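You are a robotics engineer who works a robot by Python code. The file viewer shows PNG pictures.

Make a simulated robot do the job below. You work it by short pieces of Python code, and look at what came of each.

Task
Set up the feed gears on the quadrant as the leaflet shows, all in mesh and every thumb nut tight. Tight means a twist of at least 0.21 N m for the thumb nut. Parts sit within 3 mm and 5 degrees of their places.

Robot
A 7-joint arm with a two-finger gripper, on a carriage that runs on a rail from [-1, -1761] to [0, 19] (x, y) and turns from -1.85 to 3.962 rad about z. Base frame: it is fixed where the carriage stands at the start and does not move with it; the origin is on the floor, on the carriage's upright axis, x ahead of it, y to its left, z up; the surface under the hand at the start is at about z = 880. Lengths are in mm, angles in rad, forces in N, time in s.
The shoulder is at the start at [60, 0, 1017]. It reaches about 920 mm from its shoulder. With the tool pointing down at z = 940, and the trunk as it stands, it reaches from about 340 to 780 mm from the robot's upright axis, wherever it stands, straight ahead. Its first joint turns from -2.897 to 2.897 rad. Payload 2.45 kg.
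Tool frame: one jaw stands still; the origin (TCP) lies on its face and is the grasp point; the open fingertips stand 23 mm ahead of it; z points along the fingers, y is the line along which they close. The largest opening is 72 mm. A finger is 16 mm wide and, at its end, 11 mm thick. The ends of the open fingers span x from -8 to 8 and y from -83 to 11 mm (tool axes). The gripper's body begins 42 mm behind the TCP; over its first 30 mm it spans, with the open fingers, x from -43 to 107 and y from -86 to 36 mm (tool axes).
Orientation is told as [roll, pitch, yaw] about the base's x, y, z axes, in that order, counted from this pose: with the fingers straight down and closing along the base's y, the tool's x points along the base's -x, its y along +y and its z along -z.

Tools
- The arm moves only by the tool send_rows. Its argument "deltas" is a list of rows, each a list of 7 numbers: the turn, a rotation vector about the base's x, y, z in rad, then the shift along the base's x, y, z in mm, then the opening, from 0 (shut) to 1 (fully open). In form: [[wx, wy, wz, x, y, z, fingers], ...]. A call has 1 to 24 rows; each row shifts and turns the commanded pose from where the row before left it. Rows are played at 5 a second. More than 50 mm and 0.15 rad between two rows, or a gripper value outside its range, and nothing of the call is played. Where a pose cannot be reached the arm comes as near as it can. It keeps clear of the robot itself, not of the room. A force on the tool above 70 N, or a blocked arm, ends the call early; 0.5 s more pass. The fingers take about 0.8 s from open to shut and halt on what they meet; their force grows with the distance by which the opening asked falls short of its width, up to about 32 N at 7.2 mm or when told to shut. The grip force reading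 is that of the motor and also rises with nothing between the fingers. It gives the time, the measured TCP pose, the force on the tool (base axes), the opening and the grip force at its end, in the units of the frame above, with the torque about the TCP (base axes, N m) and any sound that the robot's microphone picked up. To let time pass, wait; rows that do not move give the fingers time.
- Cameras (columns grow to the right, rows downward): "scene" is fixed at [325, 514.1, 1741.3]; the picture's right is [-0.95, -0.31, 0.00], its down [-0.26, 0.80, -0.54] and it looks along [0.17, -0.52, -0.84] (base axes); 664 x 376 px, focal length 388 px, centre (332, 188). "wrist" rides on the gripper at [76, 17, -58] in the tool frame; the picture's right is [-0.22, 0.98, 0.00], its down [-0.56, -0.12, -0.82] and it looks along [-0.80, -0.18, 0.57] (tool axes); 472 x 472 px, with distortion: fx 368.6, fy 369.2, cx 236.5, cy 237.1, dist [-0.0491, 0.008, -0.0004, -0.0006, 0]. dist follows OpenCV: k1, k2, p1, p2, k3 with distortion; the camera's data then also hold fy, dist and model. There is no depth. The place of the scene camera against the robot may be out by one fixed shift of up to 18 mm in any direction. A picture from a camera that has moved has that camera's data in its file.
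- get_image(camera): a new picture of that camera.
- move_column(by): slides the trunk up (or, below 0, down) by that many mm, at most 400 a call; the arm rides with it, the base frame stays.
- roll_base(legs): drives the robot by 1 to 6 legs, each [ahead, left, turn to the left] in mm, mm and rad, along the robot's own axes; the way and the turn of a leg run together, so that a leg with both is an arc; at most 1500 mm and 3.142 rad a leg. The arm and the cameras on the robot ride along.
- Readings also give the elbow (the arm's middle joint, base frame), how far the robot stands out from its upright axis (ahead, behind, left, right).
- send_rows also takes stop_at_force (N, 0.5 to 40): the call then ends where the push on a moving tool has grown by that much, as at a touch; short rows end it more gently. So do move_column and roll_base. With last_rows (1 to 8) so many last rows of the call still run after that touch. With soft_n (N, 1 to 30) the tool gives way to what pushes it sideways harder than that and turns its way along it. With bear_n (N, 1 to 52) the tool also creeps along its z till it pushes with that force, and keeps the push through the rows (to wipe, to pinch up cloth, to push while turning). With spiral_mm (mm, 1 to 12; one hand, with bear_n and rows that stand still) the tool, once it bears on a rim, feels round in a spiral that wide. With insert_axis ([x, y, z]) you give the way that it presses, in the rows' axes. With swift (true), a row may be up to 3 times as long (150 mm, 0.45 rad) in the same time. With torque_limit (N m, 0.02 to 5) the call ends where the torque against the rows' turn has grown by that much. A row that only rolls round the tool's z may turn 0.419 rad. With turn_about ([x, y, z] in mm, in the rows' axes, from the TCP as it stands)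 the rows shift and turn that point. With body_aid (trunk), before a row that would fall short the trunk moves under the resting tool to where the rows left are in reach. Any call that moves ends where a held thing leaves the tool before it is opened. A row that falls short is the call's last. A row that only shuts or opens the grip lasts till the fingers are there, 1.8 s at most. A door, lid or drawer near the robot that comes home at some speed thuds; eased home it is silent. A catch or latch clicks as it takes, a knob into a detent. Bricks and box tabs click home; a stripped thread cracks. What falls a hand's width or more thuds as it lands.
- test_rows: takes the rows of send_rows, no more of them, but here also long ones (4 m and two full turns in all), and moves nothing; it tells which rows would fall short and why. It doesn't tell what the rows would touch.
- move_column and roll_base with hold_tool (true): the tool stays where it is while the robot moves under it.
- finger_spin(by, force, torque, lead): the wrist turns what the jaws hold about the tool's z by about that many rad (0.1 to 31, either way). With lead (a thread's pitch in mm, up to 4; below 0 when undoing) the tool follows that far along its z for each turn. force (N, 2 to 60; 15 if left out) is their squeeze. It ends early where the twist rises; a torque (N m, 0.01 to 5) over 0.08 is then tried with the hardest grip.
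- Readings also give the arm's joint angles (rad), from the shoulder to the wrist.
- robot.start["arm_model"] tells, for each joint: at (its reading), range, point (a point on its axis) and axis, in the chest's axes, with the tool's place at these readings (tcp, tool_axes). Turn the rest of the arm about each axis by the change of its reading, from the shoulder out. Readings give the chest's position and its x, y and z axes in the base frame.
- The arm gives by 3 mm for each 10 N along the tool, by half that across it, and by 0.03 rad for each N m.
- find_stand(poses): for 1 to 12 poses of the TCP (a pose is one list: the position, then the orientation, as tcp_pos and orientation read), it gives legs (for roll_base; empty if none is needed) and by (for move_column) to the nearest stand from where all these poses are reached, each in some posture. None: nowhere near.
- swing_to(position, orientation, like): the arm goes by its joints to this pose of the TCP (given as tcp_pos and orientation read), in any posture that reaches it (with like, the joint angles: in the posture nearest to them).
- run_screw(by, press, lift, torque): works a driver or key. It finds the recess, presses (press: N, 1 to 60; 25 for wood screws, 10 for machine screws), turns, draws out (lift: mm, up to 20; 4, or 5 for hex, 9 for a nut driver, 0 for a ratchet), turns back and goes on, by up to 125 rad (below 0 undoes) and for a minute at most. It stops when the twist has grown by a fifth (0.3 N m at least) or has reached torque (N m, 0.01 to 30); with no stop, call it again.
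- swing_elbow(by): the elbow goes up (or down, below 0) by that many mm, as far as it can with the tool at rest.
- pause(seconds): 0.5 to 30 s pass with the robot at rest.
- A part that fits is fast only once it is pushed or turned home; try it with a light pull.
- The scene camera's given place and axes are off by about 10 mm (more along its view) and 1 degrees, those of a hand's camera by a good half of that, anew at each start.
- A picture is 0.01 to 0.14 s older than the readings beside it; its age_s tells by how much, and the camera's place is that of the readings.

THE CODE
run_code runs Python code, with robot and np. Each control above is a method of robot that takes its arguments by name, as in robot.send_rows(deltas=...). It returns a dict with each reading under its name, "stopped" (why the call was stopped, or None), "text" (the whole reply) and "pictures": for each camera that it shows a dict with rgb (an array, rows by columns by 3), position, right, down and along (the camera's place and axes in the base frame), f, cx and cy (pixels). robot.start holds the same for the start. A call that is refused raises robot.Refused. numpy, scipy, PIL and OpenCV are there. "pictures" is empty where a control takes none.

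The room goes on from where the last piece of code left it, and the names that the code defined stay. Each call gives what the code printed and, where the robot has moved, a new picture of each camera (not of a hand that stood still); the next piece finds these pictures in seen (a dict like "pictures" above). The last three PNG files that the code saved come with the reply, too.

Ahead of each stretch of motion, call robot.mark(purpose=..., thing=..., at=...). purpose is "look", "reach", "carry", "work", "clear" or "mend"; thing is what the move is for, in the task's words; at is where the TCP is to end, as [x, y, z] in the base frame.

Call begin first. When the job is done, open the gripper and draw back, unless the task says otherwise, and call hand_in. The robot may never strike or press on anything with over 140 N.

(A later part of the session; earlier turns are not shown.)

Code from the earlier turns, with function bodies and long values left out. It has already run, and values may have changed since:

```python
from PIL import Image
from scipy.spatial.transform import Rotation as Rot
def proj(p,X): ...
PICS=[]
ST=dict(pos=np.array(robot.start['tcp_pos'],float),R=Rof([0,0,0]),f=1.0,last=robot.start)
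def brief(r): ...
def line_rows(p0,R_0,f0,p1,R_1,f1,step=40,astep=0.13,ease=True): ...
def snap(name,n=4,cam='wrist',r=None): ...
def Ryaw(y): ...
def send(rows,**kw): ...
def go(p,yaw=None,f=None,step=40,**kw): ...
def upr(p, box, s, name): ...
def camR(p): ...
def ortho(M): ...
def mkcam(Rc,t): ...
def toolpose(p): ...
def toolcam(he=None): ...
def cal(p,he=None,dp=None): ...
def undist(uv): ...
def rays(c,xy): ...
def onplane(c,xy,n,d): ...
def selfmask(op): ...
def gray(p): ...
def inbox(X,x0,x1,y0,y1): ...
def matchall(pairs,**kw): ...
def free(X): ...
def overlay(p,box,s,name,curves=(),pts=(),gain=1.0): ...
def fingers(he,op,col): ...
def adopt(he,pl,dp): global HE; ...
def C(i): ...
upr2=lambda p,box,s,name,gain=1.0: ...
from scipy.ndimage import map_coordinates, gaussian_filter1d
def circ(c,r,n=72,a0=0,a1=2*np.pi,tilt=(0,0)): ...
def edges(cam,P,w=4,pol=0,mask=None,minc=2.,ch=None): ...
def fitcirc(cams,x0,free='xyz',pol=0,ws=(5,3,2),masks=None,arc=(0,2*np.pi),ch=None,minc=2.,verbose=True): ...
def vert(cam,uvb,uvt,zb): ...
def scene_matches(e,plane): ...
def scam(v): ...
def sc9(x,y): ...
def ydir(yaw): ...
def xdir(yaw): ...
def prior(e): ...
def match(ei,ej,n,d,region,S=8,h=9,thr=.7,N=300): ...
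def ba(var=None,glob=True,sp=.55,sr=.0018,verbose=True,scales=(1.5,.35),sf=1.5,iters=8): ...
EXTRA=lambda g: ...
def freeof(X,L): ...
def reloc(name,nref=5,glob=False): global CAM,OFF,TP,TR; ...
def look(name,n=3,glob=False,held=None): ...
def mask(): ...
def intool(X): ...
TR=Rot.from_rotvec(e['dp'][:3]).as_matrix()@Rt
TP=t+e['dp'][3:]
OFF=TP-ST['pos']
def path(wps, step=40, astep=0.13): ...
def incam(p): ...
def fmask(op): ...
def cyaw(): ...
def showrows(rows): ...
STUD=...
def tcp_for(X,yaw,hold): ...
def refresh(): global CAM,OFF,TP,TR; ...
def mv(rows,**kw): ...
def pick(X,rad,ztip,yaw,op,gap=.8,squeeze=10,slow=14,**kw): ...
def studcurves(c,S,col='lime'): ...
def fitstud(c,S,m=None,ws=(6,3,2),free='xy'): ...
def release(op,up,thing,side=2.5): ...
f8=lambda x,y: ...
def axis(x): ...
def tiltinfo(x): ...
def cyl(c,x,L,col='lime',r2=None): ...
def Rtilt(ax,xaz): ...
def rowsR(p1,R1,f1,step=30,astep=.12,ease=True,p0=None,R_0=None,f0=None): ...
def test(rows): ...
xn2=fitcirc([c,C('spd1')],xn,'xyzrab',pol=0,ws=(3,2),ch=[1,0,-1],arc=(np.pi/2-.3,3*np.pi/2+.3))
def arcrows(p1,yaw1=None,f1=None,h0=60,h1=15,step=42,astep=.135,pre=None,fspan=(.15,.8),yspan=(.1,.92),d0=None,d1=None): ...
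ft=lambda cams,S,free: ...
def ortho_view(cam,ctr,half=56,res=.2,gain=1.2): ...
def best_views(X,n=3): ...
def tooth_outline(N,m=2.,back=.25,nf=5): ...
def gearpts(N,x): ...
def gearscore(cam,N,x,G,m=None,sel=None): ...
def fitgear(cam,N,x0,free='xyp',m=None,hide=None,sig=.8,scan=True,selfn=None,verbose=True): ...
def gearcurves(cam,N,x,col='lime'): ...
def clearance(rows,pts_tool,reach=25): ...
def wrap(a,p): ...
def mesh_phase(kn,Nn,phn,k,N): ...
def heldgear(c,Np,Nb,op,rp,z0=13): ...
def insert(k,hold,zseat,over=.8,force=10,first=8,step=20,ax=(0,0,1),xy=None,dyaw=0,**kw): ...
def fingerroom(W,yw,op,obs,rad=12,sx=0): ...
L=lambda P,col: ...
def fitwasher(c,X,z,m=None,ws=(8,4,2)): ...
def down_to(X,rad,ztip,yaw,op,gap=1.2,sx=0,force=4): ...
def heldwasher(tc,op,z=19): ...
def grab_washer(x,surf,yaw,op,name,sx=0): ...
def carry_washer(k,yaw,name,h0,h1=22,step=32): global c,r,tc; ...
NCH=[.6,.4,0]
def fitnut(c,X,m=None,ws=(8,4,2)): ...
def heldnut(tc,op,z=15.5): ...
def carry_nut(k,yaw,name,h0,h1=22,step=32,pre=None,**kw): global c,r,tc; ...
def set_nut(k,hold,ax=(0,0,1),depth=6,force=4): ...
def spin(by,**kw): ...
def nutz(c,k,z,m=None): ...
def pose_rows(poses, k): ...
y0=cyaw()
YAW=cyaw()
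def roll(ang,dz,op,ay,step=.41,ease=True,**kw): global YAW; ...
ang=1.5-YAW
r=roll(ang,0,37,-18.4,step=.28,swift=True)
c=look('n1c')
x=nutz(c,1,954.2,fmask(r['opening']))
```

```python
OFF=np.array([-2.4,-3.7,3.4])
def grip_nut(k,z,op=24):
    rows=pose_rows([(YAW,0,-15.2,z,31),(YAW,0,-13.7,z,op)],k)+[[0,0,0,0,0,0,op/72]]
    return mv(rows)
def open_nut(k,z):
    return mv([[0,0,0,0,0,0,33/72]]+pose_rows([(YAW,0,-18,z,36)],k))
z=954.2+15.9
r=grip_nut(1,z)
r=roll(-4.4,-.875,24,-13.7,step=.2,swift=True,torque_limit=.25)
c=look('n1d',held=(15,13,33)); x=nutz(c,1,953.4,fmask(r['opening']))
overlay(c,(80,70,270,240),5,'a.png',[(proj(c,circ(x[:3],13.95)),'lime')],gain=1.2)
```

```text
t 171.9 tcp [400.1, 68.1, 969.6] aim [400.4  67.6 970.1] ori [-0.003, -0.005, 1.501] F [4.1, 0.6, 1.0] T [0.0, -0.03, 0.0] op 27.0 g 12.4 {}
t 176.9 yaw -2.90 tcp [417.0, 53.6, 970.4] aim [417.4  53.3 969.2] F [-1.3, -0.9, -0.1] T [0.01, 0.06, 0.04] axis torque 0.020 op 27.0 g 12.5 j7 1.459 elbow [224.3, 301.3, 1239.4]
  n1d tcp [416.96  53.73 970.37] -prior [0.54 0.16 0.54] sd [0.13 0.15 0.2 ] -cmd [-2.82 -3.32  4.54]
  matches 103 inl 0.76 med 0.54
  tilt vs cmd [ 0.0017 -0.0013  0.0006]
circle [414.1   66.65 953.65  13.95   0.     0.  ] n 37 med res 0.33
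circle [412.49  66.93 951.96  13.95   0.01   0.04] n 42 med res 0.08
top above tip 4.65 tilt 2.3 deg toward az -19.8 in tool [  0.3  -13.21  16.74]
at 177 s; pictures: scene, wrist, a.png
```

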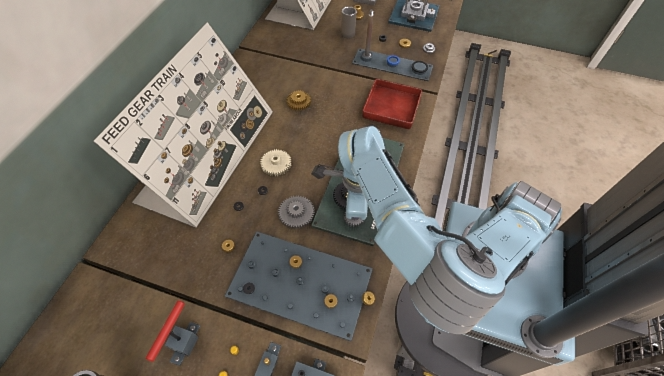

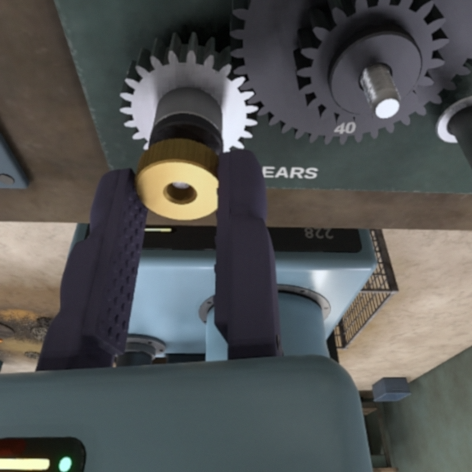

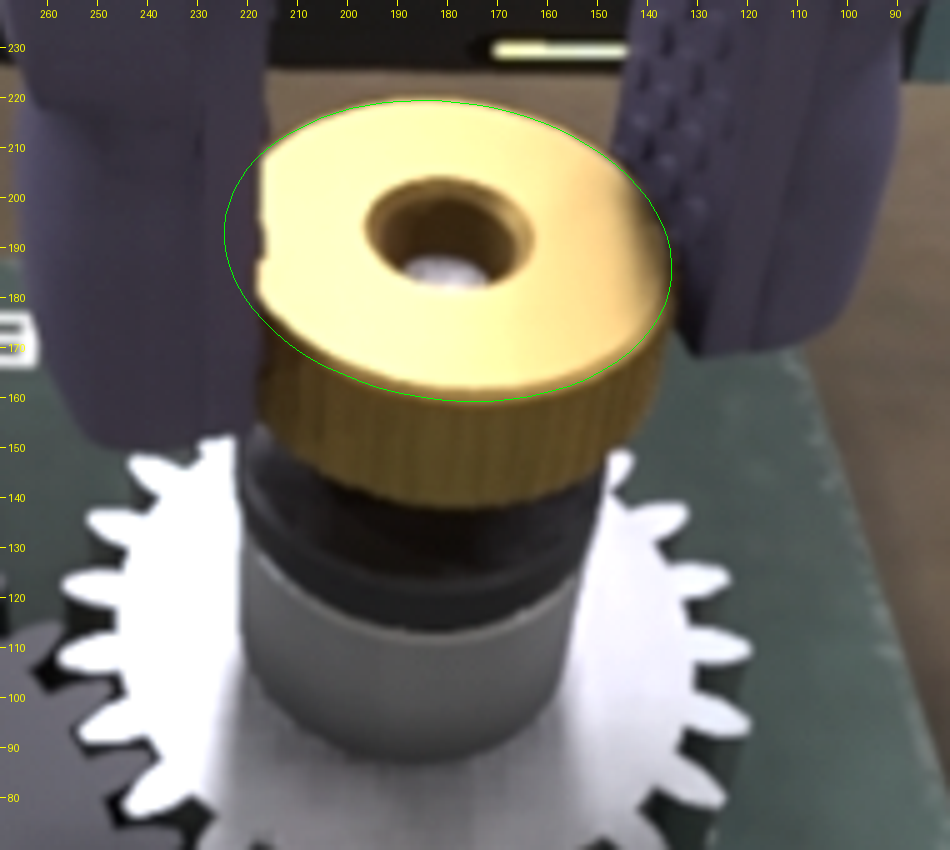

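```python
def next_stroke(k,ztop,Y0=1.5,S=4.4,name='n'):
    global r,c
    z=ztop+15.9
    open_nut(k,z)
    roll(Y0-YAW,0,36,-18,step=.3,swift=True)
    p=snap(name,2); e=PICS[-1]; e['cmd']=ST['pos'].copy(); e['pen']=60
    keep=OFF.copy(); c=reloc(name,nref=3); OFF[:]=keep
    x=nutz(c,k,ztop,fmask(36)); q=intool(x[:3])
    assert abs(q[0])<3 and abs(q[1]+18)<2.5 and abs(x[2]-ztop)<2.5,(q,x)
    grip_nut(k,x[2]+15.9)
    r=roll(-S,-S/2/np.pi*1.25,24,-13.7,step=.2,swift=True,torque_limit=.25)
    return x[2]-(Y0-YAW)/2/np.pi*1.25
zt=953.35
for i in range(3):
    zt=next_stroke(1,zt,name='n1_%d'%i); print('== top now about',round(zt,2))
    if r['stopped']: break
```

```text
t 178.1 tcp [419.9, 49.3, 970.4] aim [418.4  49.2 969.2] ori [-0.001, 0.001, -2.902] F [0.7, 0.8, -0.1] T [0.0, -0.03, -0.01] op 36.2 g 0.1 {}
t 181.9 yaw 1.50 tcp [397.8, 68.6, 970.3] aim [396.1  67.9 969.2] F [-0.5, 0.5, 0.2] T [0.02, -0.02, 0.0] axis torque -0.008 op 36.2 g 0.0 j7 -1.712 elbow [183.9, 62.3, 1400.5]
  n1_0 tcp [397.99  67.55 970.28] -prior [ 0.82 -0.83  0.44] sd [0.06 0.04 0.06] -cmd [-0.98 -3.69  5.57]
  matches 534 inl 0.81 med 0.45
circle [414.1   66.65 953.72  13.95   0.     0.  ] n 61 med res 0.47
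circle [415.16  67.97 952.27  13.95   0.03  -0.01] n 68 med res 0.15
top above tip 4.72 tilt 2.0 deg toward az -102.2 in tool [ -0.18 -16.19  16.5 ]
t 182.7 tcp [400.5, 67.1, 969.9] aim [400.4  67.6 969.6] ori [0.001, 0.001, 1.5] F [-2.0, -4.2, 0.8] T [-0.03, -0.04, -0.06] op 26.9 g 15.5 {}
t 187.9 yaw -2.90 tcp [416.6, 53.1, 969.9] aim [417.4  53.3 968.7] F [-1.3, 1.0, 0.2] T [0.03, 0.03, 0.05] axis torque 0.036 op 26.9 g 15.5 j7 1.461 elbow [223.0, 297.4, 1240.9]
== top now about 952.85
t 189.0 tcp [419.7, 49.5, 969.2] aim [418.4  49.2 968.7] ori [-0.004, -0.002, -2.899] F [0.9, 0.4, 1.1] T [-0.01, 0.0, 0.0] op 36.6 g 0.0 {}
t 192.7 yaw 1.50 tcp [397.0, 67.0, 969.8] aim [396.1  67.9 968.7] F [0.3, 0.4, 0.2] T [-0.02, 0.03, 0.02] axis torque 0.012 op 36.6 g 0.0 j7 -1.716 elbow [185.8, 66.3, 1399.0]
  n1_1 tcp [397.41  67.37 969.78] -prior [ 0.63 -0.17  0.02] sd [0.04 0.03 0.04] -cmd [-1.55 -3.87  5.57]
  matches 904 inl 0.9 med 0.28
circle [414.1   66.65 952.82  13.95   0.     0.  ] n 61 med res 0.47
circle [415.16  67.95 951.38  13.95   0.03  -0.01] n 67 med res 0.14
top above tip 3.82 tilt 2.0 deg toward az -99.5 in tool [ -0.35 -16.73  16.93]
t 193.5 tcp [401.2, 67.7, 971.5] aim [400.4  67.6 968.7] ori [-0.002, -0.004, 1.505] F [-2.6, 1.7, 0.5] T [0.01, 0.13, 0.0] op 27.0 g 11.8 {}
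t 198.3 yaw -2.90 tcp [418.8, 54.4, 969.9] aim [417.4  53.3 967.8] F [-2.8, 2.5, -0.1] T [0.07, 0.06, 0.0] axis torque -0.029 op 27.0 g 13.0 j7 1.464 elbow [225.1, 295.9, 1241.9]
== top now about 951.94
t 199.7 tcp [419.8, 47.9, 970.6] aim [418.4  49.2 967.8] ori [-0.005, -0.005, -2.898] F [1.0, 0.4, 0.2] T [0.03, -0.02, 0.0] op 36.0 g 0.0 {}
t 203.4 yaw 1.50 tcp [397.7, 67.3, 969.9] aim [396.1  67.9 967.8] F [0.6, 0.0, 0.4] T [0.01, -0.01, -0.02] axis torque -0.021 op 36.0 g 0.1 j7 -1.705 elbow [185.1, 66.5, 1400.4]
  n1_2 tcp [397.88  67.52 970.17] -prior [ 0.43 -0.01  0.77] sd [0.04 0.02 0.03] -cmd [-1.09 -3.72  6.87]
  matches 1093 inl 0.93 med 0.23
circle [414.1   66.65 952.1   13.95   0.     0.  ] n 60 med res 0.43
circle [415.34  68.2  950.29  13.95   0.04  -0.01] n 68 med res 0.17
top above tip 3.1 tilt 2.2 deg toward az -102.0 in tool [ -0.14 -16.23  18.08]
t 204.2 tcp [401.3, 66.8, 969.1] aim [400.4  67.6 968. ] ori [0.0, 0.0, 1.5] F [-1.7, -0.1, -0.3] T [0.01, 0.0, 0.02] op 27.3 g 15.0 {}
t 209.2 yaw -2.90 tcp [417.8, 53.3, 969.9] aim [417.4  53.3 967.1] F [-1.9, 2.5, -0.1] T [0.02, 0.01, 0.06] axis torque 0.043 op 27.3 g 15.5 j7 1.459 elbow [225.2, 300.0, 1236.5]
== top now about 951.23
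at 209 s; pictures: scene, wrist
```

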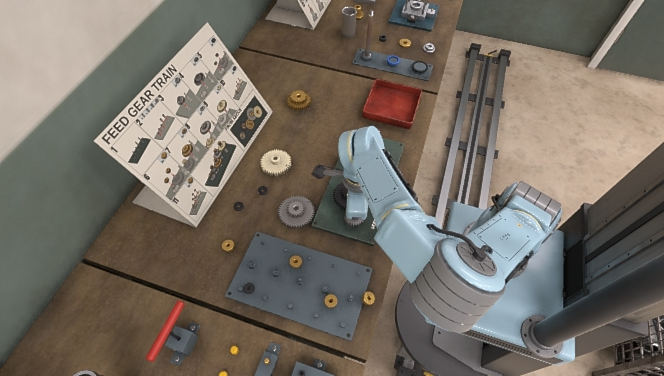

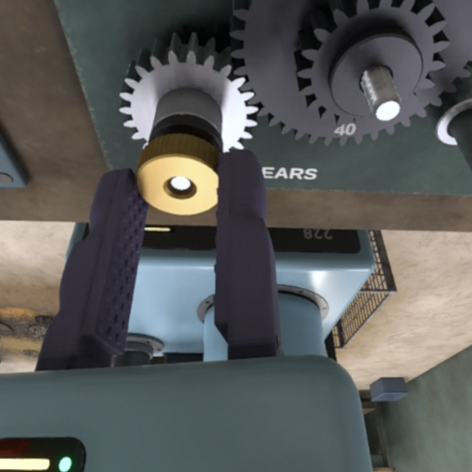

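```python
def next_stroke(k,ztop,Y0=1.5,S=4.4,name='n',op=24):
    global r,c
    open_nut(k,ztop+15.5)
    roll(Y0-YAW,0,36,-18,step=.3,swift=True)
    p=snap(name,2); e=PICS[-1]; e['cmd']=ST['pos'].copy(); e['pen']=60
    keep=OFF.copy(); c=reloc(name,nref=3); OFF[:]=keep+(OFF-keep)*[.4,.4,.8]
    x=nutz(c,k,ztop,fmask(36)); q=intool(x[:3])
    assert abs(q[0])<3 and abs(q[1]+18)<3 and abs(x[2]-ztop)<2.5,(q,x)
    grip_nut(k,x[2]+15.5,op)
    r=roll(-S,-S/2/np.pi*1.25,op,-13.7,step=.2,swift=True,torque_limit=.25)
    return x[2]-(Y0-YAW)/2/np.pi*1.25
OFF=np.array([-1.7,-3.6,6.0])
for i in range(3,6):
    zt=next_stroke(1,zt,name='n1_%d'%i); print('== top now about',round(zt,2))
    if r['stopped'] or r['ft_torque'][2]>.15: break
print(r['text'])
```

```text
t 210.3 tcp [416.3, 48.8, 967.7] aim [418.4  49.2 966.7] ori [-0.005, -0.001, -2.897] F [0.2, -0.4, 0.6] T [0.03, -0.01, 0.01] op 36.4 g 0.0 {}
t 214.2 yaw 1.50 tcp [395.2, 68.4, 967.4] aim [396.1  67.9 966.7] F [0.2, 0.2, 0.0] T [0.02, 0.01, 0.0] axis torque -0.004 op 36.4 g 0.0 j7 -1.717 elbow [183.8, 71.8, 1397.9]
  n1_3 tcp [395.05  67.93 966.88] -prior [0.39 0.   0.34] sd [0.04 0.03 0.04] -cmd [-2.8  -3.6   6.15]
  matches 1070 inl 0.82 med 0.46
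circle [414.1   66.65 950.22  13.95   0.     0.  ] n 62 med res 0.41
circle [414.9   67.82 949.07  13.95   0.03  -0.  ] n 68 med res 0.11
top above tip 1.22 tilt 1.8 deg toward az -96.9 in tool [ -0.02 -19.1   16.65]
t 215.1 tcp [399.9, 67.6, 966.9] aim [400.4  67.6 965.7] ori [-0.003, -0.007, 1.502] F [1.4, -0.3, 0.4] T [0.0, -0.08, 0.01] op 27.1 g 12.0 {}
t 221.2 yaw -2.90 tcp [417.1, 54.8, 967.9] aim [417.4  53.3 964.8] F [0.2, -0.4, -0.1] T [0.03, 0.02, 0.09] axis torque 0.091 op 27.1 g 14.4 j7 1.459 elbow [224.1, 301.6, 1239.8]
== top now about 949.35
t 222.3 tcp [416.9, 50.0, 968.0] aim [418.4  49.2 964.8] ori [-0.003, -0.006, -2.895] F [0.3, 0.4, -0.7] T [0.0, 0.02, 0.0] op 35.9 g 0.1 {}
t 226.0 yaw 1.50 tcp [395.2, 67.6, 968.9] aim [396.1  67.9 964.8] F [-0.4, 0.1, 0.4] T [-0.03, 0.02, 0.01] axis torque 0.009 op 35.9 g 0.1 j7 -1.709 elbow [185.2, 66.0, 1398.0]
  n1_4 tcp [396.37  67.13 967.85] -prior [ 0.27 -0.59 -0.41] sd [0.04 0.03 0.04] -cmd [-1.91 -4.4   9.12]
  matches 1080 inl 0.88 med 0.38
circle [414.1   66.65 950.05  13.95   0.     0.  ] n 61 med res 0.45
circle [415.1   67.87 948.67  13.95   0.04  -0.  ] n 67 med res 0.15
top above tip 1.05 tilt 2.0 deg toward az -95.7 in tool [ -0.69 -17.75  17.76]
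t 226.7 tcp [399.7, 67.7, 966.8] aim [400.4  67.6 965.5] ori [-0.005, -0.002, 1.504] F [0.9, 1.0, 3.7] T [0.02, 0.01, 0.02] op 27.1 g 15.6 {}
t 235.3 yaw -2.90 tcp [417.2, 53.6, 965.5] aim [417.4  53.3 964.7] F [-0.1, 0.3, 0.2] T [-0.03, -0.01, 0.11] axis torque 0.110 op 27.1 g 15.1 j7 1.456 elbow [225.3, 301.8, 1237.2]
== top now about 949.17
t 236.2 tcp [418.7, 48.2, 966.2] aim [418.4  49.2 964.7] ori [-0.002, -0.004, -2.902] F [-0.3, 0.0, 0.3] T [0.02, -0.04, 0.03] op 36.2 g 0.1 {}
t 239.8 yaw 1.50 tcp [396.7, 67.8, 965.9] aim [396.1  67.9 964.7] F [0.3, 0.6, -0.2] T [0.04, 0.01, -0.02] axis torque -0.031 op 36.2 g 0.0 j7 -1.726 elbow [188.5, 69.6, 1399.2]
  n1_5 tcp [396.56  66.73 965.15] -prior [ 0.15 -0.53 -0.61] sd [0.04 0.03 0.04] -cmd [-1.63 -5.11  8.99]
  matches 1119 inl 0.87 med 0.43
circle [414.1   66.65 949.84  13.95   0.     0.  ] n 62 med res 0.35
circle [415.08  67.55 948.64  13.95   0.03  -0.  ] n 65 med res 0.11
top above tip 0.84 tilt 1.8 deg toward az -92.3 in tool [ -1.15 -17.61  15.18]
t 240.6 tcp [400.8, 66.1, 964.8] aim [400.4  67.6 965.3] ori [-0.001, 0.004, 1.499] F [1.8, -2.9, 0.4] T [-0.07, 0.04, -0.04] op 27.1 g 12.0 {}
t 249.9 yaw -2.90 tcp [417.1, 54.9, 966.3] aim [417.4  53.3 964.5] F [1.7, -0.6, 0.2] T [-0.01, 0.0, 0.02] axis torque 0.041 op 27.1 g 14.7 j7 1.457 elbow [223.5, 299.4, 1241.9]
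== top now about 948.97
clock: 249.9
tcp_pos: [417.1, 54.9, 966.3]
orientation: [-0.004, 0.001, -2.893]
contact_force: [1.7, -0.6, 0.2]
ft_torque: [-0.01, 0.0, 0.02]
opening: 27.1
grasp_force: 14.7
joint angles: [-1.182, 0.991, -1.597, 2.272, 0.674, 1.461, 1.457]
elbow: [223.5, 299.4, 1241.9]
joints allow a turn about the tool's z of: [2.618, -6.283]
trunk travel left (down, up): [-500.0, 90.0]
robot x, y, heading: [-4.3, 2.0, -0.001]
stands out: [525.0, 228.0, 381.0, 1971.0]
chest position: [1.0, 0.8, 1015.8]
chest axes: [[1.0, 0.0, -0.0001], [0.0, 1.0, 0.0], [0.0001, 0.0, 1.0]]
at 250 s; pictures: scene, wrist
```

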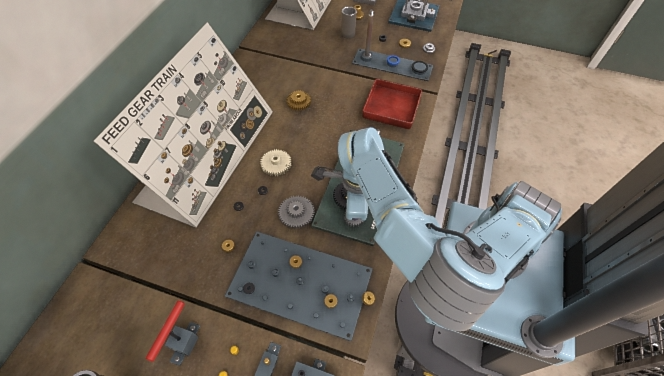

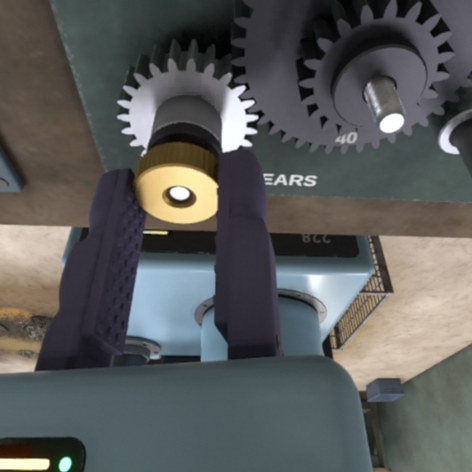

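```python
r=mv([[0,0,0,0,0,0,16/72]])
r=roll(-.5,0,16,-13.5,step=.06,ease=False,torque_limit=.33); print(r['text'])
```

```text
t 250.4 tcp [417.0, 55.2, 966.3] aim [417.4  53.3 964.5] ori [-0.004, 0.001, -2.893] F [-0.6, 0.8, -0.3] T [-0.05, -0.01, 0.04] op 26.8 g 30.4 {}
t 253.7 yaw -3.40 tcp [410.2, 54.8, 966.8] aim [410.7  53.4 964.5] F [1.1, 0.1, 0.3] T [0.03, 0.0, 0.26] axis torque 0.274 op 26.8 g 30.3 j7 1.817 elbow [229.0, 319.0, 1199.9]
clock: 253.7
tcp_pos: [410.2, 54.8, 966.8]
orientation: [-0.004, 0.001, 2.898]
contact_force: [1.1, 0.1, 0.3]
ft_torque: [0.03, 0.0, 0.26]
opening: 26.8
grasp_force: 30.3
joint angles: [-1.187, 1.105, -1.686, 2.295, 0.663, 1.613, 1.817]
elbow: [229.0, 319.0, 1199.9]
joints allow a turn about the tool's z of: [2.094, -6.283]
trunk travel left (down, up): [-500.0, 90.0]
robot x, y, heading: [-4.3, 2.0, -0.001]
stands out: [511.0, 228.0, 400.0, 1971.0]
chest position: [1.0, 1.0, 1015.8]
chest axes: [[1.0, 0.0, -0.0001], [0.0, 1.0, -0.0002], [0.0001, 0.0002, 1.0]]
at 254 s; pictures: scene, wrist
```

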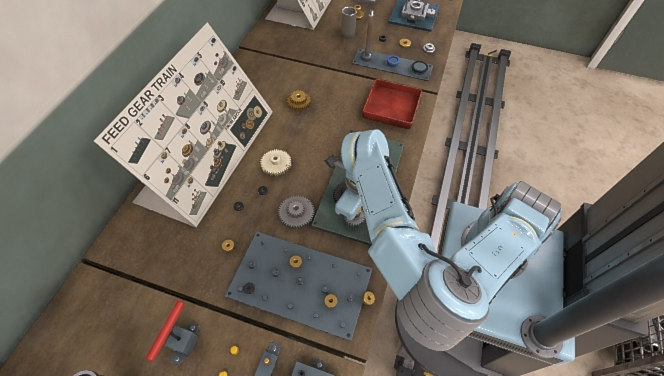

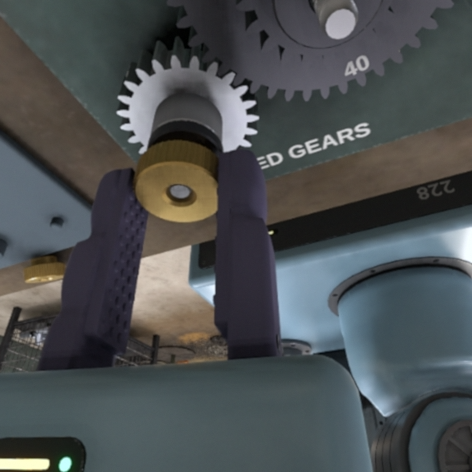

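```python
def axis_torque(r,ay=-13.5):
    return r['ft_torque'][2]+np.cross(-(ST['R']@np.array([0,ay,0.]))/1000,r.get('mean force',r['contact_force']))[2]
for i in range(2):
    r=robot.pause(seconds=.5); print(r['ft_torque'],r.get('mean force'),round(axis_torque(r),3))
```

```text
[-0.01, -0.01, 0.14] [0.72, 1.04, 0.05] 0.146
[0.01, 0.01, 0.1] [-0.79, 0.64, -0.02] 0.087
at 255 s; pictures: scene, wrist
```

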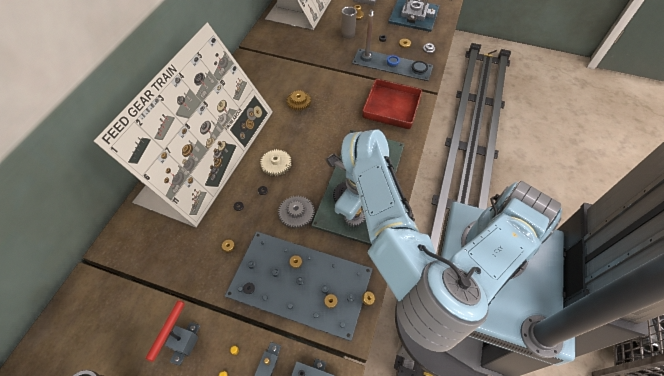

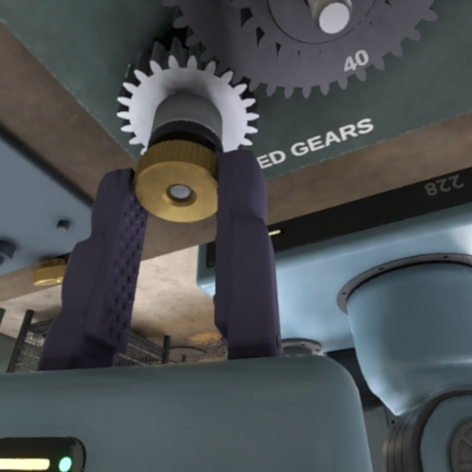

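```python
r=roll(-.4,0,16,-13.5,step=.1,ease=False,torque_limit=.28); print(r['text'])
```

```text
t 256.2 yaw -3.80 tcp [405.2, 57.1, 965.7] aim [405.9  55.8 964.5] F [1.1, 0.4, -0.9] T [-0.02, -0.01, 0.16] axis torque 0.168 op 26.8 g 30.4 j7 2.121 elbow [235.9, 333.5, 1171.4]
clock: 256.2
tcp_pos: [405.2, 57.1, 965.7]
orientation: [-0.005, 0.0, 2.495]
contact_force: [1.1, 0.4, -0.9]
ft_torque: [-0.02, -0.01, 0.16]
opening: 26.8
grasp_force: 30.4
joint angles: [-1.187, 1.196, -1.752, 2.307, 0.639, 1.744, 2.121]
elbow: [235.9, 333.5, 1171.4]
joints allow a turn about the tool's z of: [1.745, -6.283]
trunk travel left (down, up): [-500.0, 90.0]
robot x, y, heading: [-4.3, 2.0, -0.001]
stands out: [482.0, 228.0, 411.0, 1971.0]
chest position: [1.0, 0.8, 1015.8]
chest axes: [[1.0, 0.0, -0.0001], [0.0, 1.0, 0.0], [0.0001, 0.0, 1.0]]
at 256 s; pictures: scene, wrist
```

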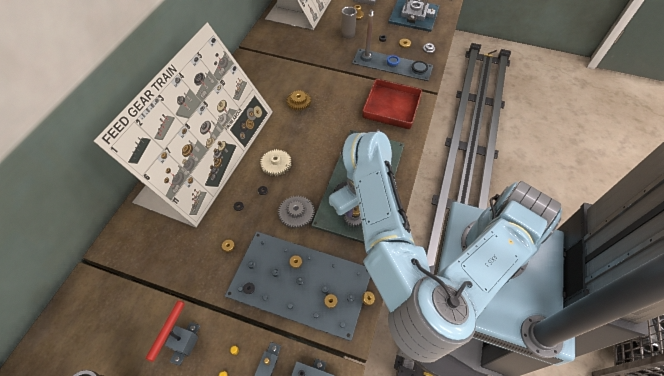

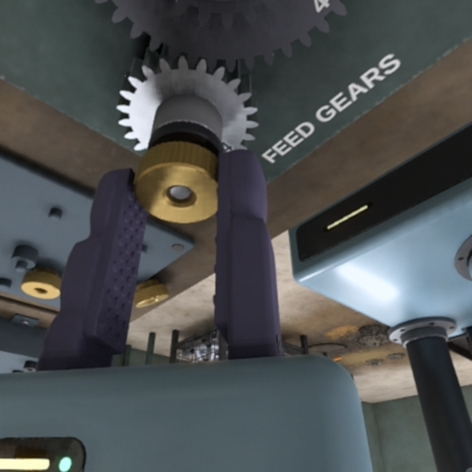

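```python
r=robot.pause(seconds=1.5); b0=axis_torque(r); print('baseline',r['ft_torque'],round(b0,3))
r=roll(-.24,0,0,-13.5,step=.02,ease=False,torque_limit=float(.26-max(b0,0))); print(r['text'])
```

```text
baseline [-0.02, 0.0, 0.09] 0.095
STOPPED: stopped in row 3: the torque grew by the amount asked; the commanded pose is now the measured one
t 258.5 yaw -3.81 tcp [405.1, 57.3, 965.7] aim [405.7  55.9 964.5] F [0.2, 0.2, 0.5] T [0.02, 0.0, -0.01] axis torque -0.010 op 26.8 g 30.9 j7 2.14 elbow [237.4, 335.1, 1171.1]
clock: 258.5
tcp_pos: [405.1, 57.3, 965.7]
orientation: [-0.003, 0.001, 2.469]
contact_force: [0.2, 0.2, 0.5]
ft_torque: [0.02, 0.0, -0.01]
opening: 26.8
grasp_force: 30.9
joint angles: [-1.187, 1.201, -1.756, 2.307, 0.637, 1.752, 2.14]
elbow: [237.4, 335.1, 1171.1]
joints allow a turn about the tool's z of: [1.745, -6.283]
trunk travel left (down, up): [-500.0, 90.0]
robot x, y, heading: [-4.3, 2.0, -0.001]
stands out: [480.0, 228.0, 411.0, 1971.0]
chest position: [0.9, 0.8, 1015.8]
chest axes: [[1.0, 0.0, 0.0], [0.0, 1.0, 0.0], [0.0, 0.0, 1.0]]
stopped in row 3: the torque grew by the amount asked; the commanded pose is now the measured one
at 259 s; pictures: scene, wrist
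```

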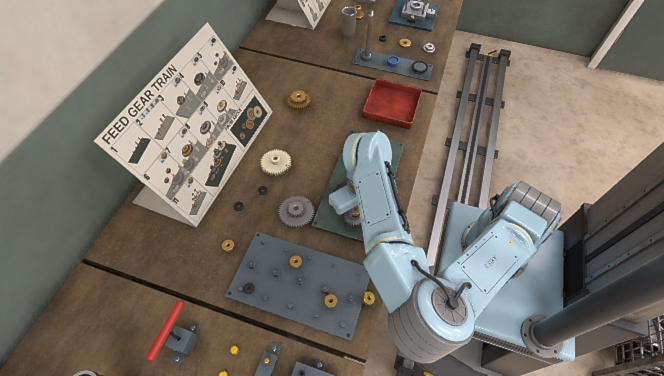

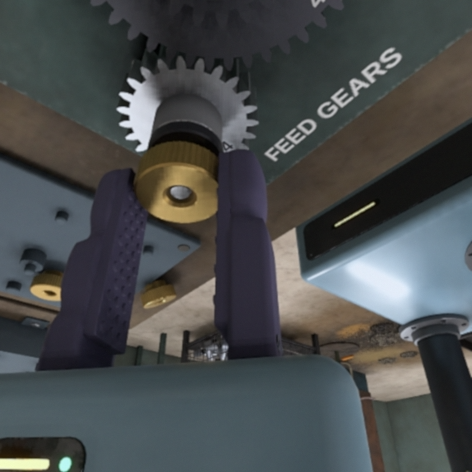

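```python
r=roll(-.2,0,0,-13.5,step=.02,ease=False,torque_limit=.28); print(r['orientation'])
```

```text
t 262.0 yaw -4.01 tcp [403.5, 57.9, 965.2] aim [403.8  57.8 964.5] F [-0.3, 1.0, -0.2] T [-0.04, 0.03, 0.18] axis torque 0.167 op 26.8 g 30.5 j7 2.283 elbow [237.8, 336.5, 1154.7]
[-0.004, -0.004, 2.277]
at 262 s; pictures: scene, wrist
```

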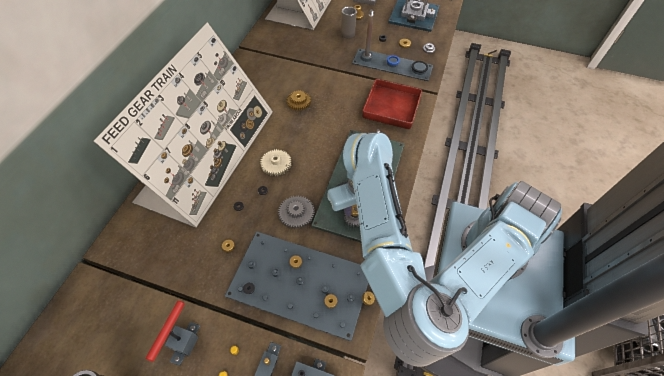

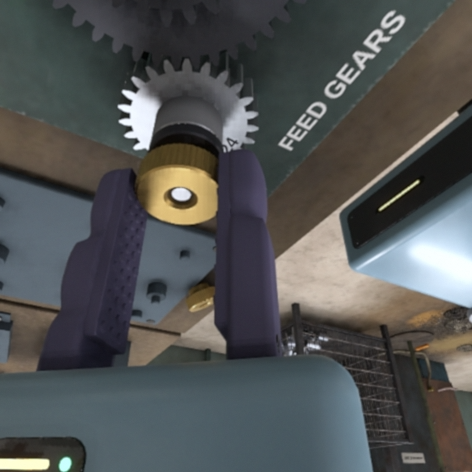

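```python
def turn_rows(angs,ay,op):
    global YAW
    rows=[];p,R=ST['pos'].copy(),ST['R']; piv=p+R@np.array([0,ay,0.]); zt=-R[:,2]
    for a in angs:
        R=Rot.from_rotvec(zt*a).as_matrix()@R; q=piv-R@np.array([0,ay,0.]); rows.append([*(zt*a),*(q-p),op/72]); p=q; YAW+=a
    return rows
def tq(r):
    t=r['ft_torque'][2]+np.cross(-(ST['R']@np.array([0,-13.5,0.]))/1000,r['contact_force'])[2]
    print('   axis torque %.3f'%t,'force in tool',(np.array(r['contact_force'])@ST['R']).round(1)); return t
pa=snap('k0',4); PICS.pop()
r=mv([[0,0,0,*(-ydir(YAW)*3),0]]); tq(r)
r=mv(turn_rows([-.03]*4+[-.012,-.006,-.005,-.004],-10.5,0)); tq(r)
pb=snap('k1',4); PICS.pop()
ims=[np.array(overlay(p,(125,125,235,235),6,None,gain=1.8)) for p in(pa,pb)]; Image.fromarray(np.hstack(ims)).save('a.png')
```

```text
t 262.5 tcp [403.5, 58.0, 965.2] aim [406.1  59.7 964.5] ori [-0.003, -0.003, 2.272] F [-5.6, -5.2, -1.1] T [0.04, -0.05, 0.1] op 26.8 g 30.4 {}
   axis torque 0.105 force in tool [0.4 7.6 1.1]
t 264.3 tcp [402.7, 60.4, 965.9] aim [405.2  61.  964.5] ori [0.004, 0.003, 2.128] F [-3.5, -7.6, 0.4] T [-0.02, -0.03, 0.07] op 26.4 g 29.6 {}
   axis torque 0.133 force in tool [ 4.6  7.  -0.4]
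at 264 s; pictures: scene, wrist, a.png
```

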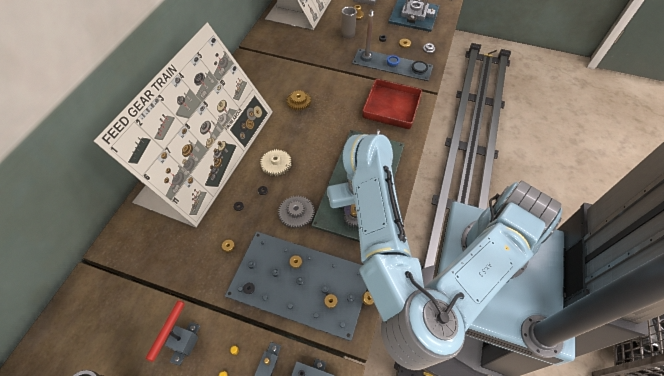

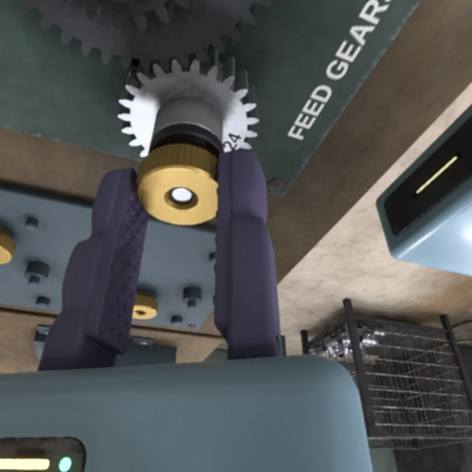

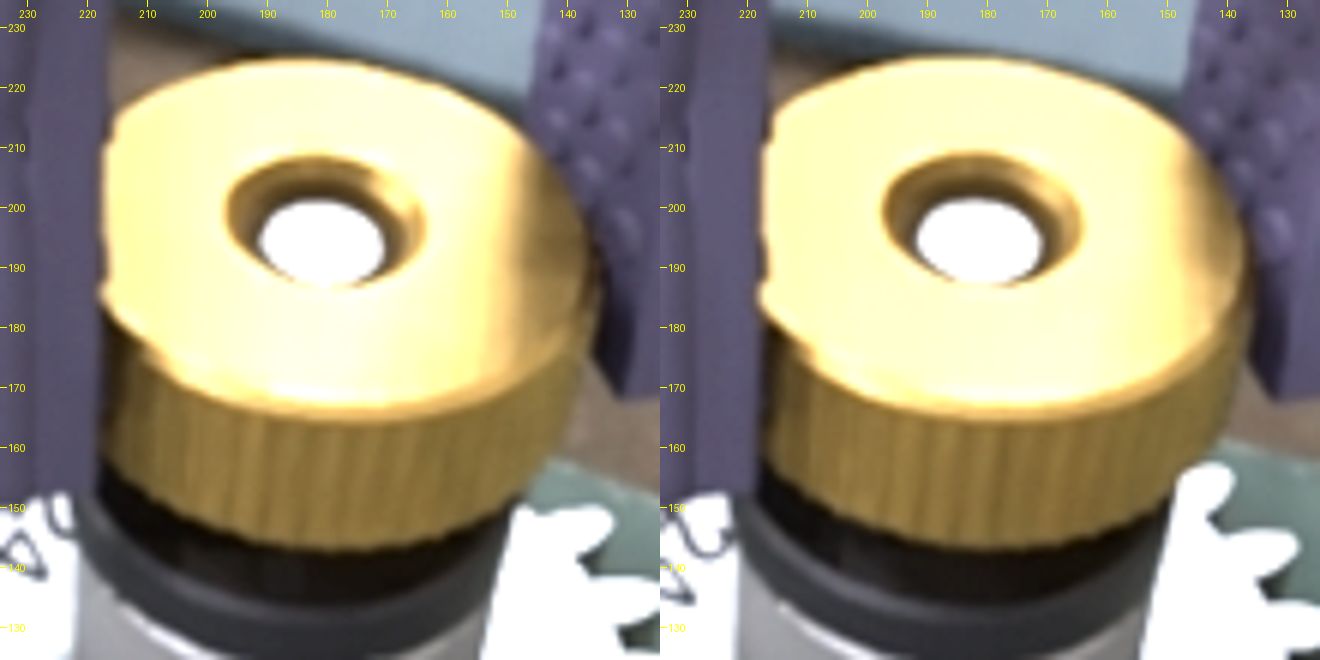

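```python
def knurl(p,op=26.8,z=14.,ctr=None,span=(-.75,.95)):
    tc=incam(p)
    a=fitcirc([tc],[0,-13.4,z,13.95] if ctr is None else [*ctr,13.95],'xy',pol=1,masks=[fmask(op)],ws=(6,3,2),ch=NCH,verbose=False)
    th=np.linspace(*span,400); prof=0
    for dz in np.linspace(2,7,11):
        P=a[:3]+np.stack([14*np.cos(th),14*np.sin(th),0*th+dz],1); uv=proj(tc,P)
        prof=prof+map_coordinates(p['rgb'].astype(float)@[.5,.5,0],[uv[:,1],uv[:,0]],order=3)
    prof=prof/gaussian_filter1d(prof,20)-1
    return a,th,prof
res=[]
for p in(pa,pb):
    a,th,prof=knurl(p); w=np.hanning(len(th)); Ns=np.arange(30,100); A=np.array([np.sum(w*prof*np.exp(-1j*N*th)) for N in Ns])/w.sum()
    k=np.argsort(-np.abs(A))[:4]; print(a[:3].round(2),[(int(Ns[i]),round(float(abs(A[i])),4),round(float(np.angle(A[i])),2)) for i in k]); res.append(prof)
print('hand turned',Rot.from_matrix(toolpose(pb)[0]@toolpose(pa)[0].T).as_rotvec())
im=np.vstack([np.tile(np.clip(128+q*1500,0,255),(60,1)) for q in res]).astype(np.uint8); Image.fromarray(im).resize((1200,240)).save('a.png')
cc=[np.corrcoef(res[0][60:-60],np.roll(res[1],-s)[60:-60])[0,1] for s in range(-55,56)]; d=th[1]-th[0]
print([(round((i-55)*d,3),round(float(cc[i]),2)) for i in range(1,110) if cc[i]>cc[i-1] and cc[i]>cc[i+1]])
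```

```text
[  0.95 -12.46  14.  ] [(50, 0.015, -1.69), (49, 0.0147, -1.49), (51, 0.0143, -1.88), (48, 0.0135, -1.27)]
[  0.18 -12.04  14.  ] [(48, 0.0196, 0.65), (47, 0.0195, 0.81), (49, 0.0187, 0.48), (46, 0.0185, 0.97)]
hand turned [-0.01036559  0.00139706 -0.1486285 ]
[(np.float64(-0.166), 0.76), (np.float64(-0.034), 0.78), (np.float64(0.089), 0.63), (np.float64(0.213), 0.26)]
at 264 s; pictures: a.png
```

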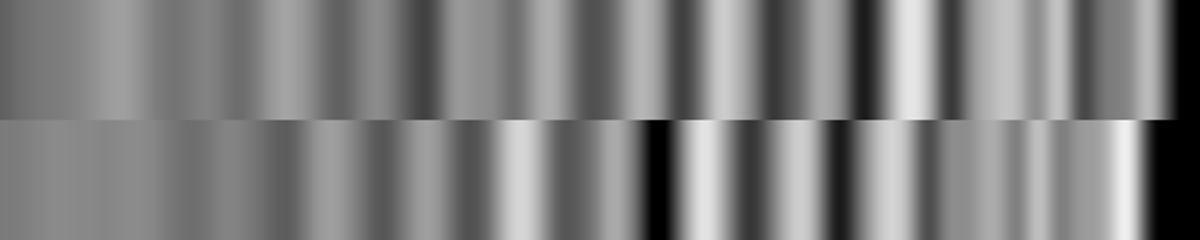

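```python
def knurl_shift(pa,pb,op=26.8,z=14.):
    a,th,p0=knurl(pa,op,z); b,th,p1=knurl(pb,op,z); w=np.hanning(len(th))
    A=[np.sum(w*q*np.exp(-48j*th))/w.sum() for q in(p0,p1)]; s=-np.angle(A[1]/A[0])/48
    h=-Rot.from_matrix(toolpose(pb)[0]@toolpose(pa)[0].T).as_rotvec()[2]
    print('centres',a[:2].round(2),b[:2].round(2),'amp',np.abs(A).round(3),'knurl shift in hand %.3f'%s,'hand turned %.3f'%h,'nut turned (mod .131) %.3f'%wrap(h+s,np.pi/24))
r=mv(turn_rows([-.06],-10.5,0)); tq(r)
pc=snap('k2',4); PICS.pop(); knurl_shift(pa,pb); knurl_shift(pb,pc)
```

```text
t 264.9 tcp [403.6, 61.0, 965.5] aim [404.9  61.5 964.5] ori [0.004, 0.001, 2.065] F [-4.3, -5.6, 0.1] T [-0.03, 0.0, 0.07] op 26.6 g 29.9 {}
   axis torque 0.109 force in tool [ 2.9  6.4 -0.1]
centres [  0.95 -12.46] [  0.18 -12.04] amp [0.013 0.02 ] knurl shift in hand -0.040 hand turned 0.149 nut turned (mod .131) -0.022
centres [  0.18 -12.04] [  0.57 -12.05] amp [0.02 0.02] knurl shift in hand -0.053 hand turned 0.062 nut turned (mod .131) 0.009
at 265 s; pictures: scene, wrist
```

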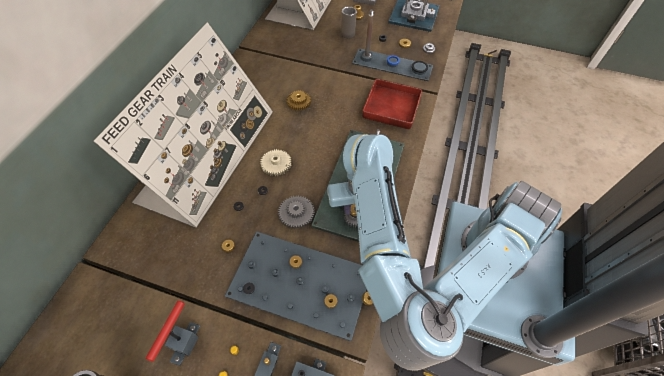

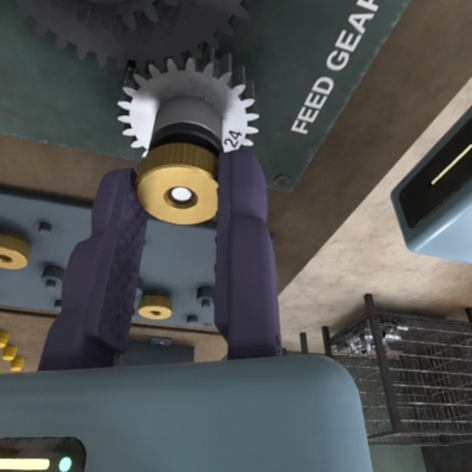

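```python
r=mv([[0,0,0,*(-ydir(YAW)*1.5),0]]+turn_rows([-.1,-.14,-.06],-9,0)) if False else None
ST_before=ST['pos'].copy()
rows=turn_rows([-.1,-.14,-.06],-10.5,0)
r=mv(rows); tq(r); print(r['joint angles'])
OFF=np.array([-2.,-3.6,9.8])
robot.mark(purpose='clear',thing='thumb nut',at=(ST['pos']+OFF+[0,0,25]).tolist())
d=ydir(YAW)
r=mv([[0,0,0,*(d*3),30/72],[0,0,0,*(d*3),36/72],[0,0,0,*(d*1),36/72],[0,0,0,0,0,8,36/72],[0,0,0,0,0,16,36/72]])
c=look('n1_done'); x=nutz(c,1,950,fmask(36))
overlay(c,(80,40,290,240),4,'a.png',[(proj(c,circ(x[:3],13.95)),'lime')],gain=1.2)
```

```text
t 265.8 tcp [401.6, 64.4, 966.4] aim [403.8  64.5 964.5] ori [0.005, 0.001, 1.769] F [-9.6, -2.6, -0.1] T [-0.02, 0.0, 0.2] op 26.5 g 30.0 {}
   axis torque 0.210 force in tool [0.7 9.9 0.1]
[-1.173, 1.354, -1.857, 2.313, 0.553, 1.997, 2.672]
t 267.2 tcp [395.8, 63.3, 989.7] aim [396.8  63.9 989.4] ori [-0.001, -0.003, 1.764] F [-0.3, 0.3, 0.3] T [0.0, 0.02, -0.01] op 35.6 g 0.2 {}
  n1_done tcp [396.66  61.85 989.66] -prior [ 0.5  -1.21  0.33] sd [0.09 0.09 0.1 ] -cmd [-2.19 -5.68 10.09]
  matches 574 inl 0.78 med 0.45
  tilt vs cmd [0.0018 0.0008 0.0055]
circle [414.1   66.65 950.28  13.95   0.     0.  ] n 63 med res 0.4
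circle [414.94  68.45 948.14  13.95   0.04   0.01] n 72 med res 0.17
top above tip 1.28 tilt 2.5 deg toward az -81.1 in tool [ -1.23 -18.06  39.37]
at 267 s; pictures: scene, wrist, a.png
```

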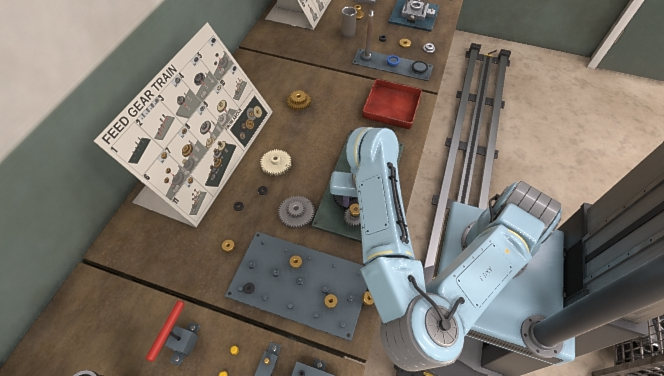

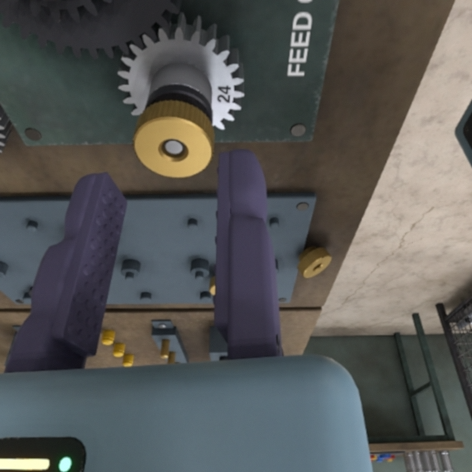

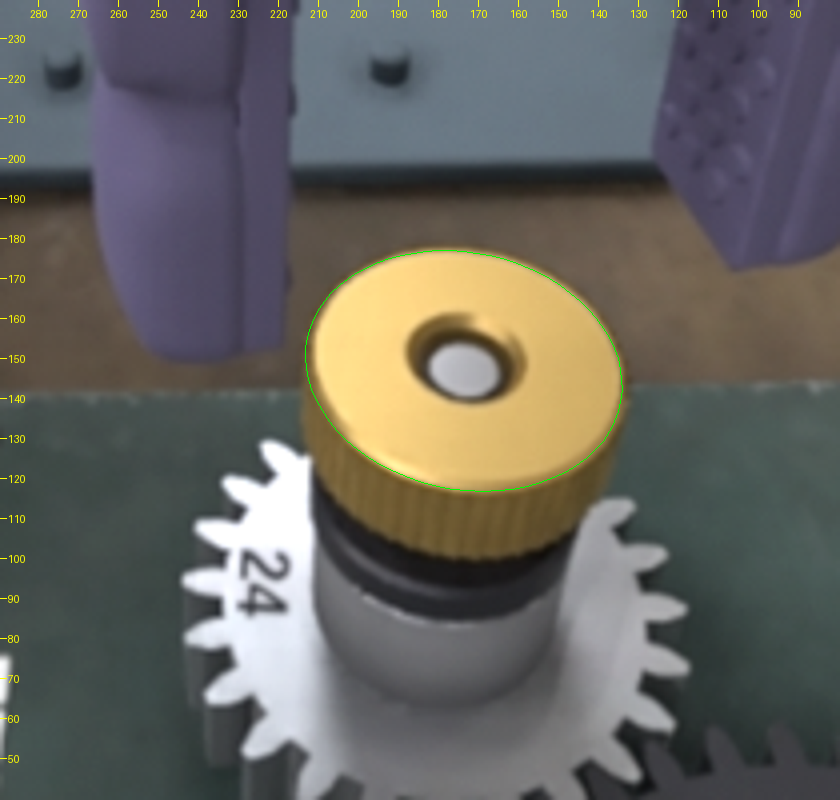

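```python
OFF=np.array([-2.1,-4.2,9.9]); ST['R']=TR.copy()
xn3=fitcirc([C('spd1'),C('spd2'),C('ne')],[*xn2[:3],13.95,*xn2[4:]],'xyzab',pol=1,ws=(3,2),ch=NCH); print(tiltinfo(xn3))
cc=C('ne'); overlay(cc,(340,150,435,245),8,'a.png',cyl(cc,xn3,9))
an=axis(xn3); Rn=Rtilt(an,np.arctan2(-an[1],-an[0])); hov=xn3[:3]-Rn@[0,-17.5,44]; print(hov)
rows=arcrows(hov-OFF,Rn,36/72,h0=25,h1=45,d1=an,step=30,yspan=(.0,.9)); showrows(rows); print(len(rows))
ok=test(rows+[[0,0,0,*(-an*32),.4]])
clearance(rows,[[0,6,23],[0,-20,23],[0,-42,23]],reach=24)
```

```text
circle [326.03 242.33 897.17  13.95  -0.01  -0.48] n 176 med res 0.25
tilt 27.3 deg toward az 179.2
[305.57573291 225.11744817 936.25422932]
[[393.0, 68.0, 995.0], [384.0, 82.0, 997.0], [375.0, 96.0, 997.0], [366.0, 109.0, 995.0], [357.0, 123.0, 993.0], [348.0, 137.0, 989.0], [340.0, 150.0, 986.0], [331.0, 164.0, 981.0], [324.0, 177.0, 976.0], [316.0, 191.0, 970.0], [309.0, 204.0, 963.0], [304.0, 217.0, 953.0], [304.0, 225.0, 940.0], [306.0, 225.0, 936.0]]
14
would fall short: row 11, 12 (row 11: the arm would meet the robot's body; short by 7.0 mm and 0.052 rad; another posture of the arm reaches the last pose; with body_aid the robot looks for a place from which the rows are in reach)
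clearance over studs {1: 19}
at 267 s; pictures: scene, wrist, a.png
```

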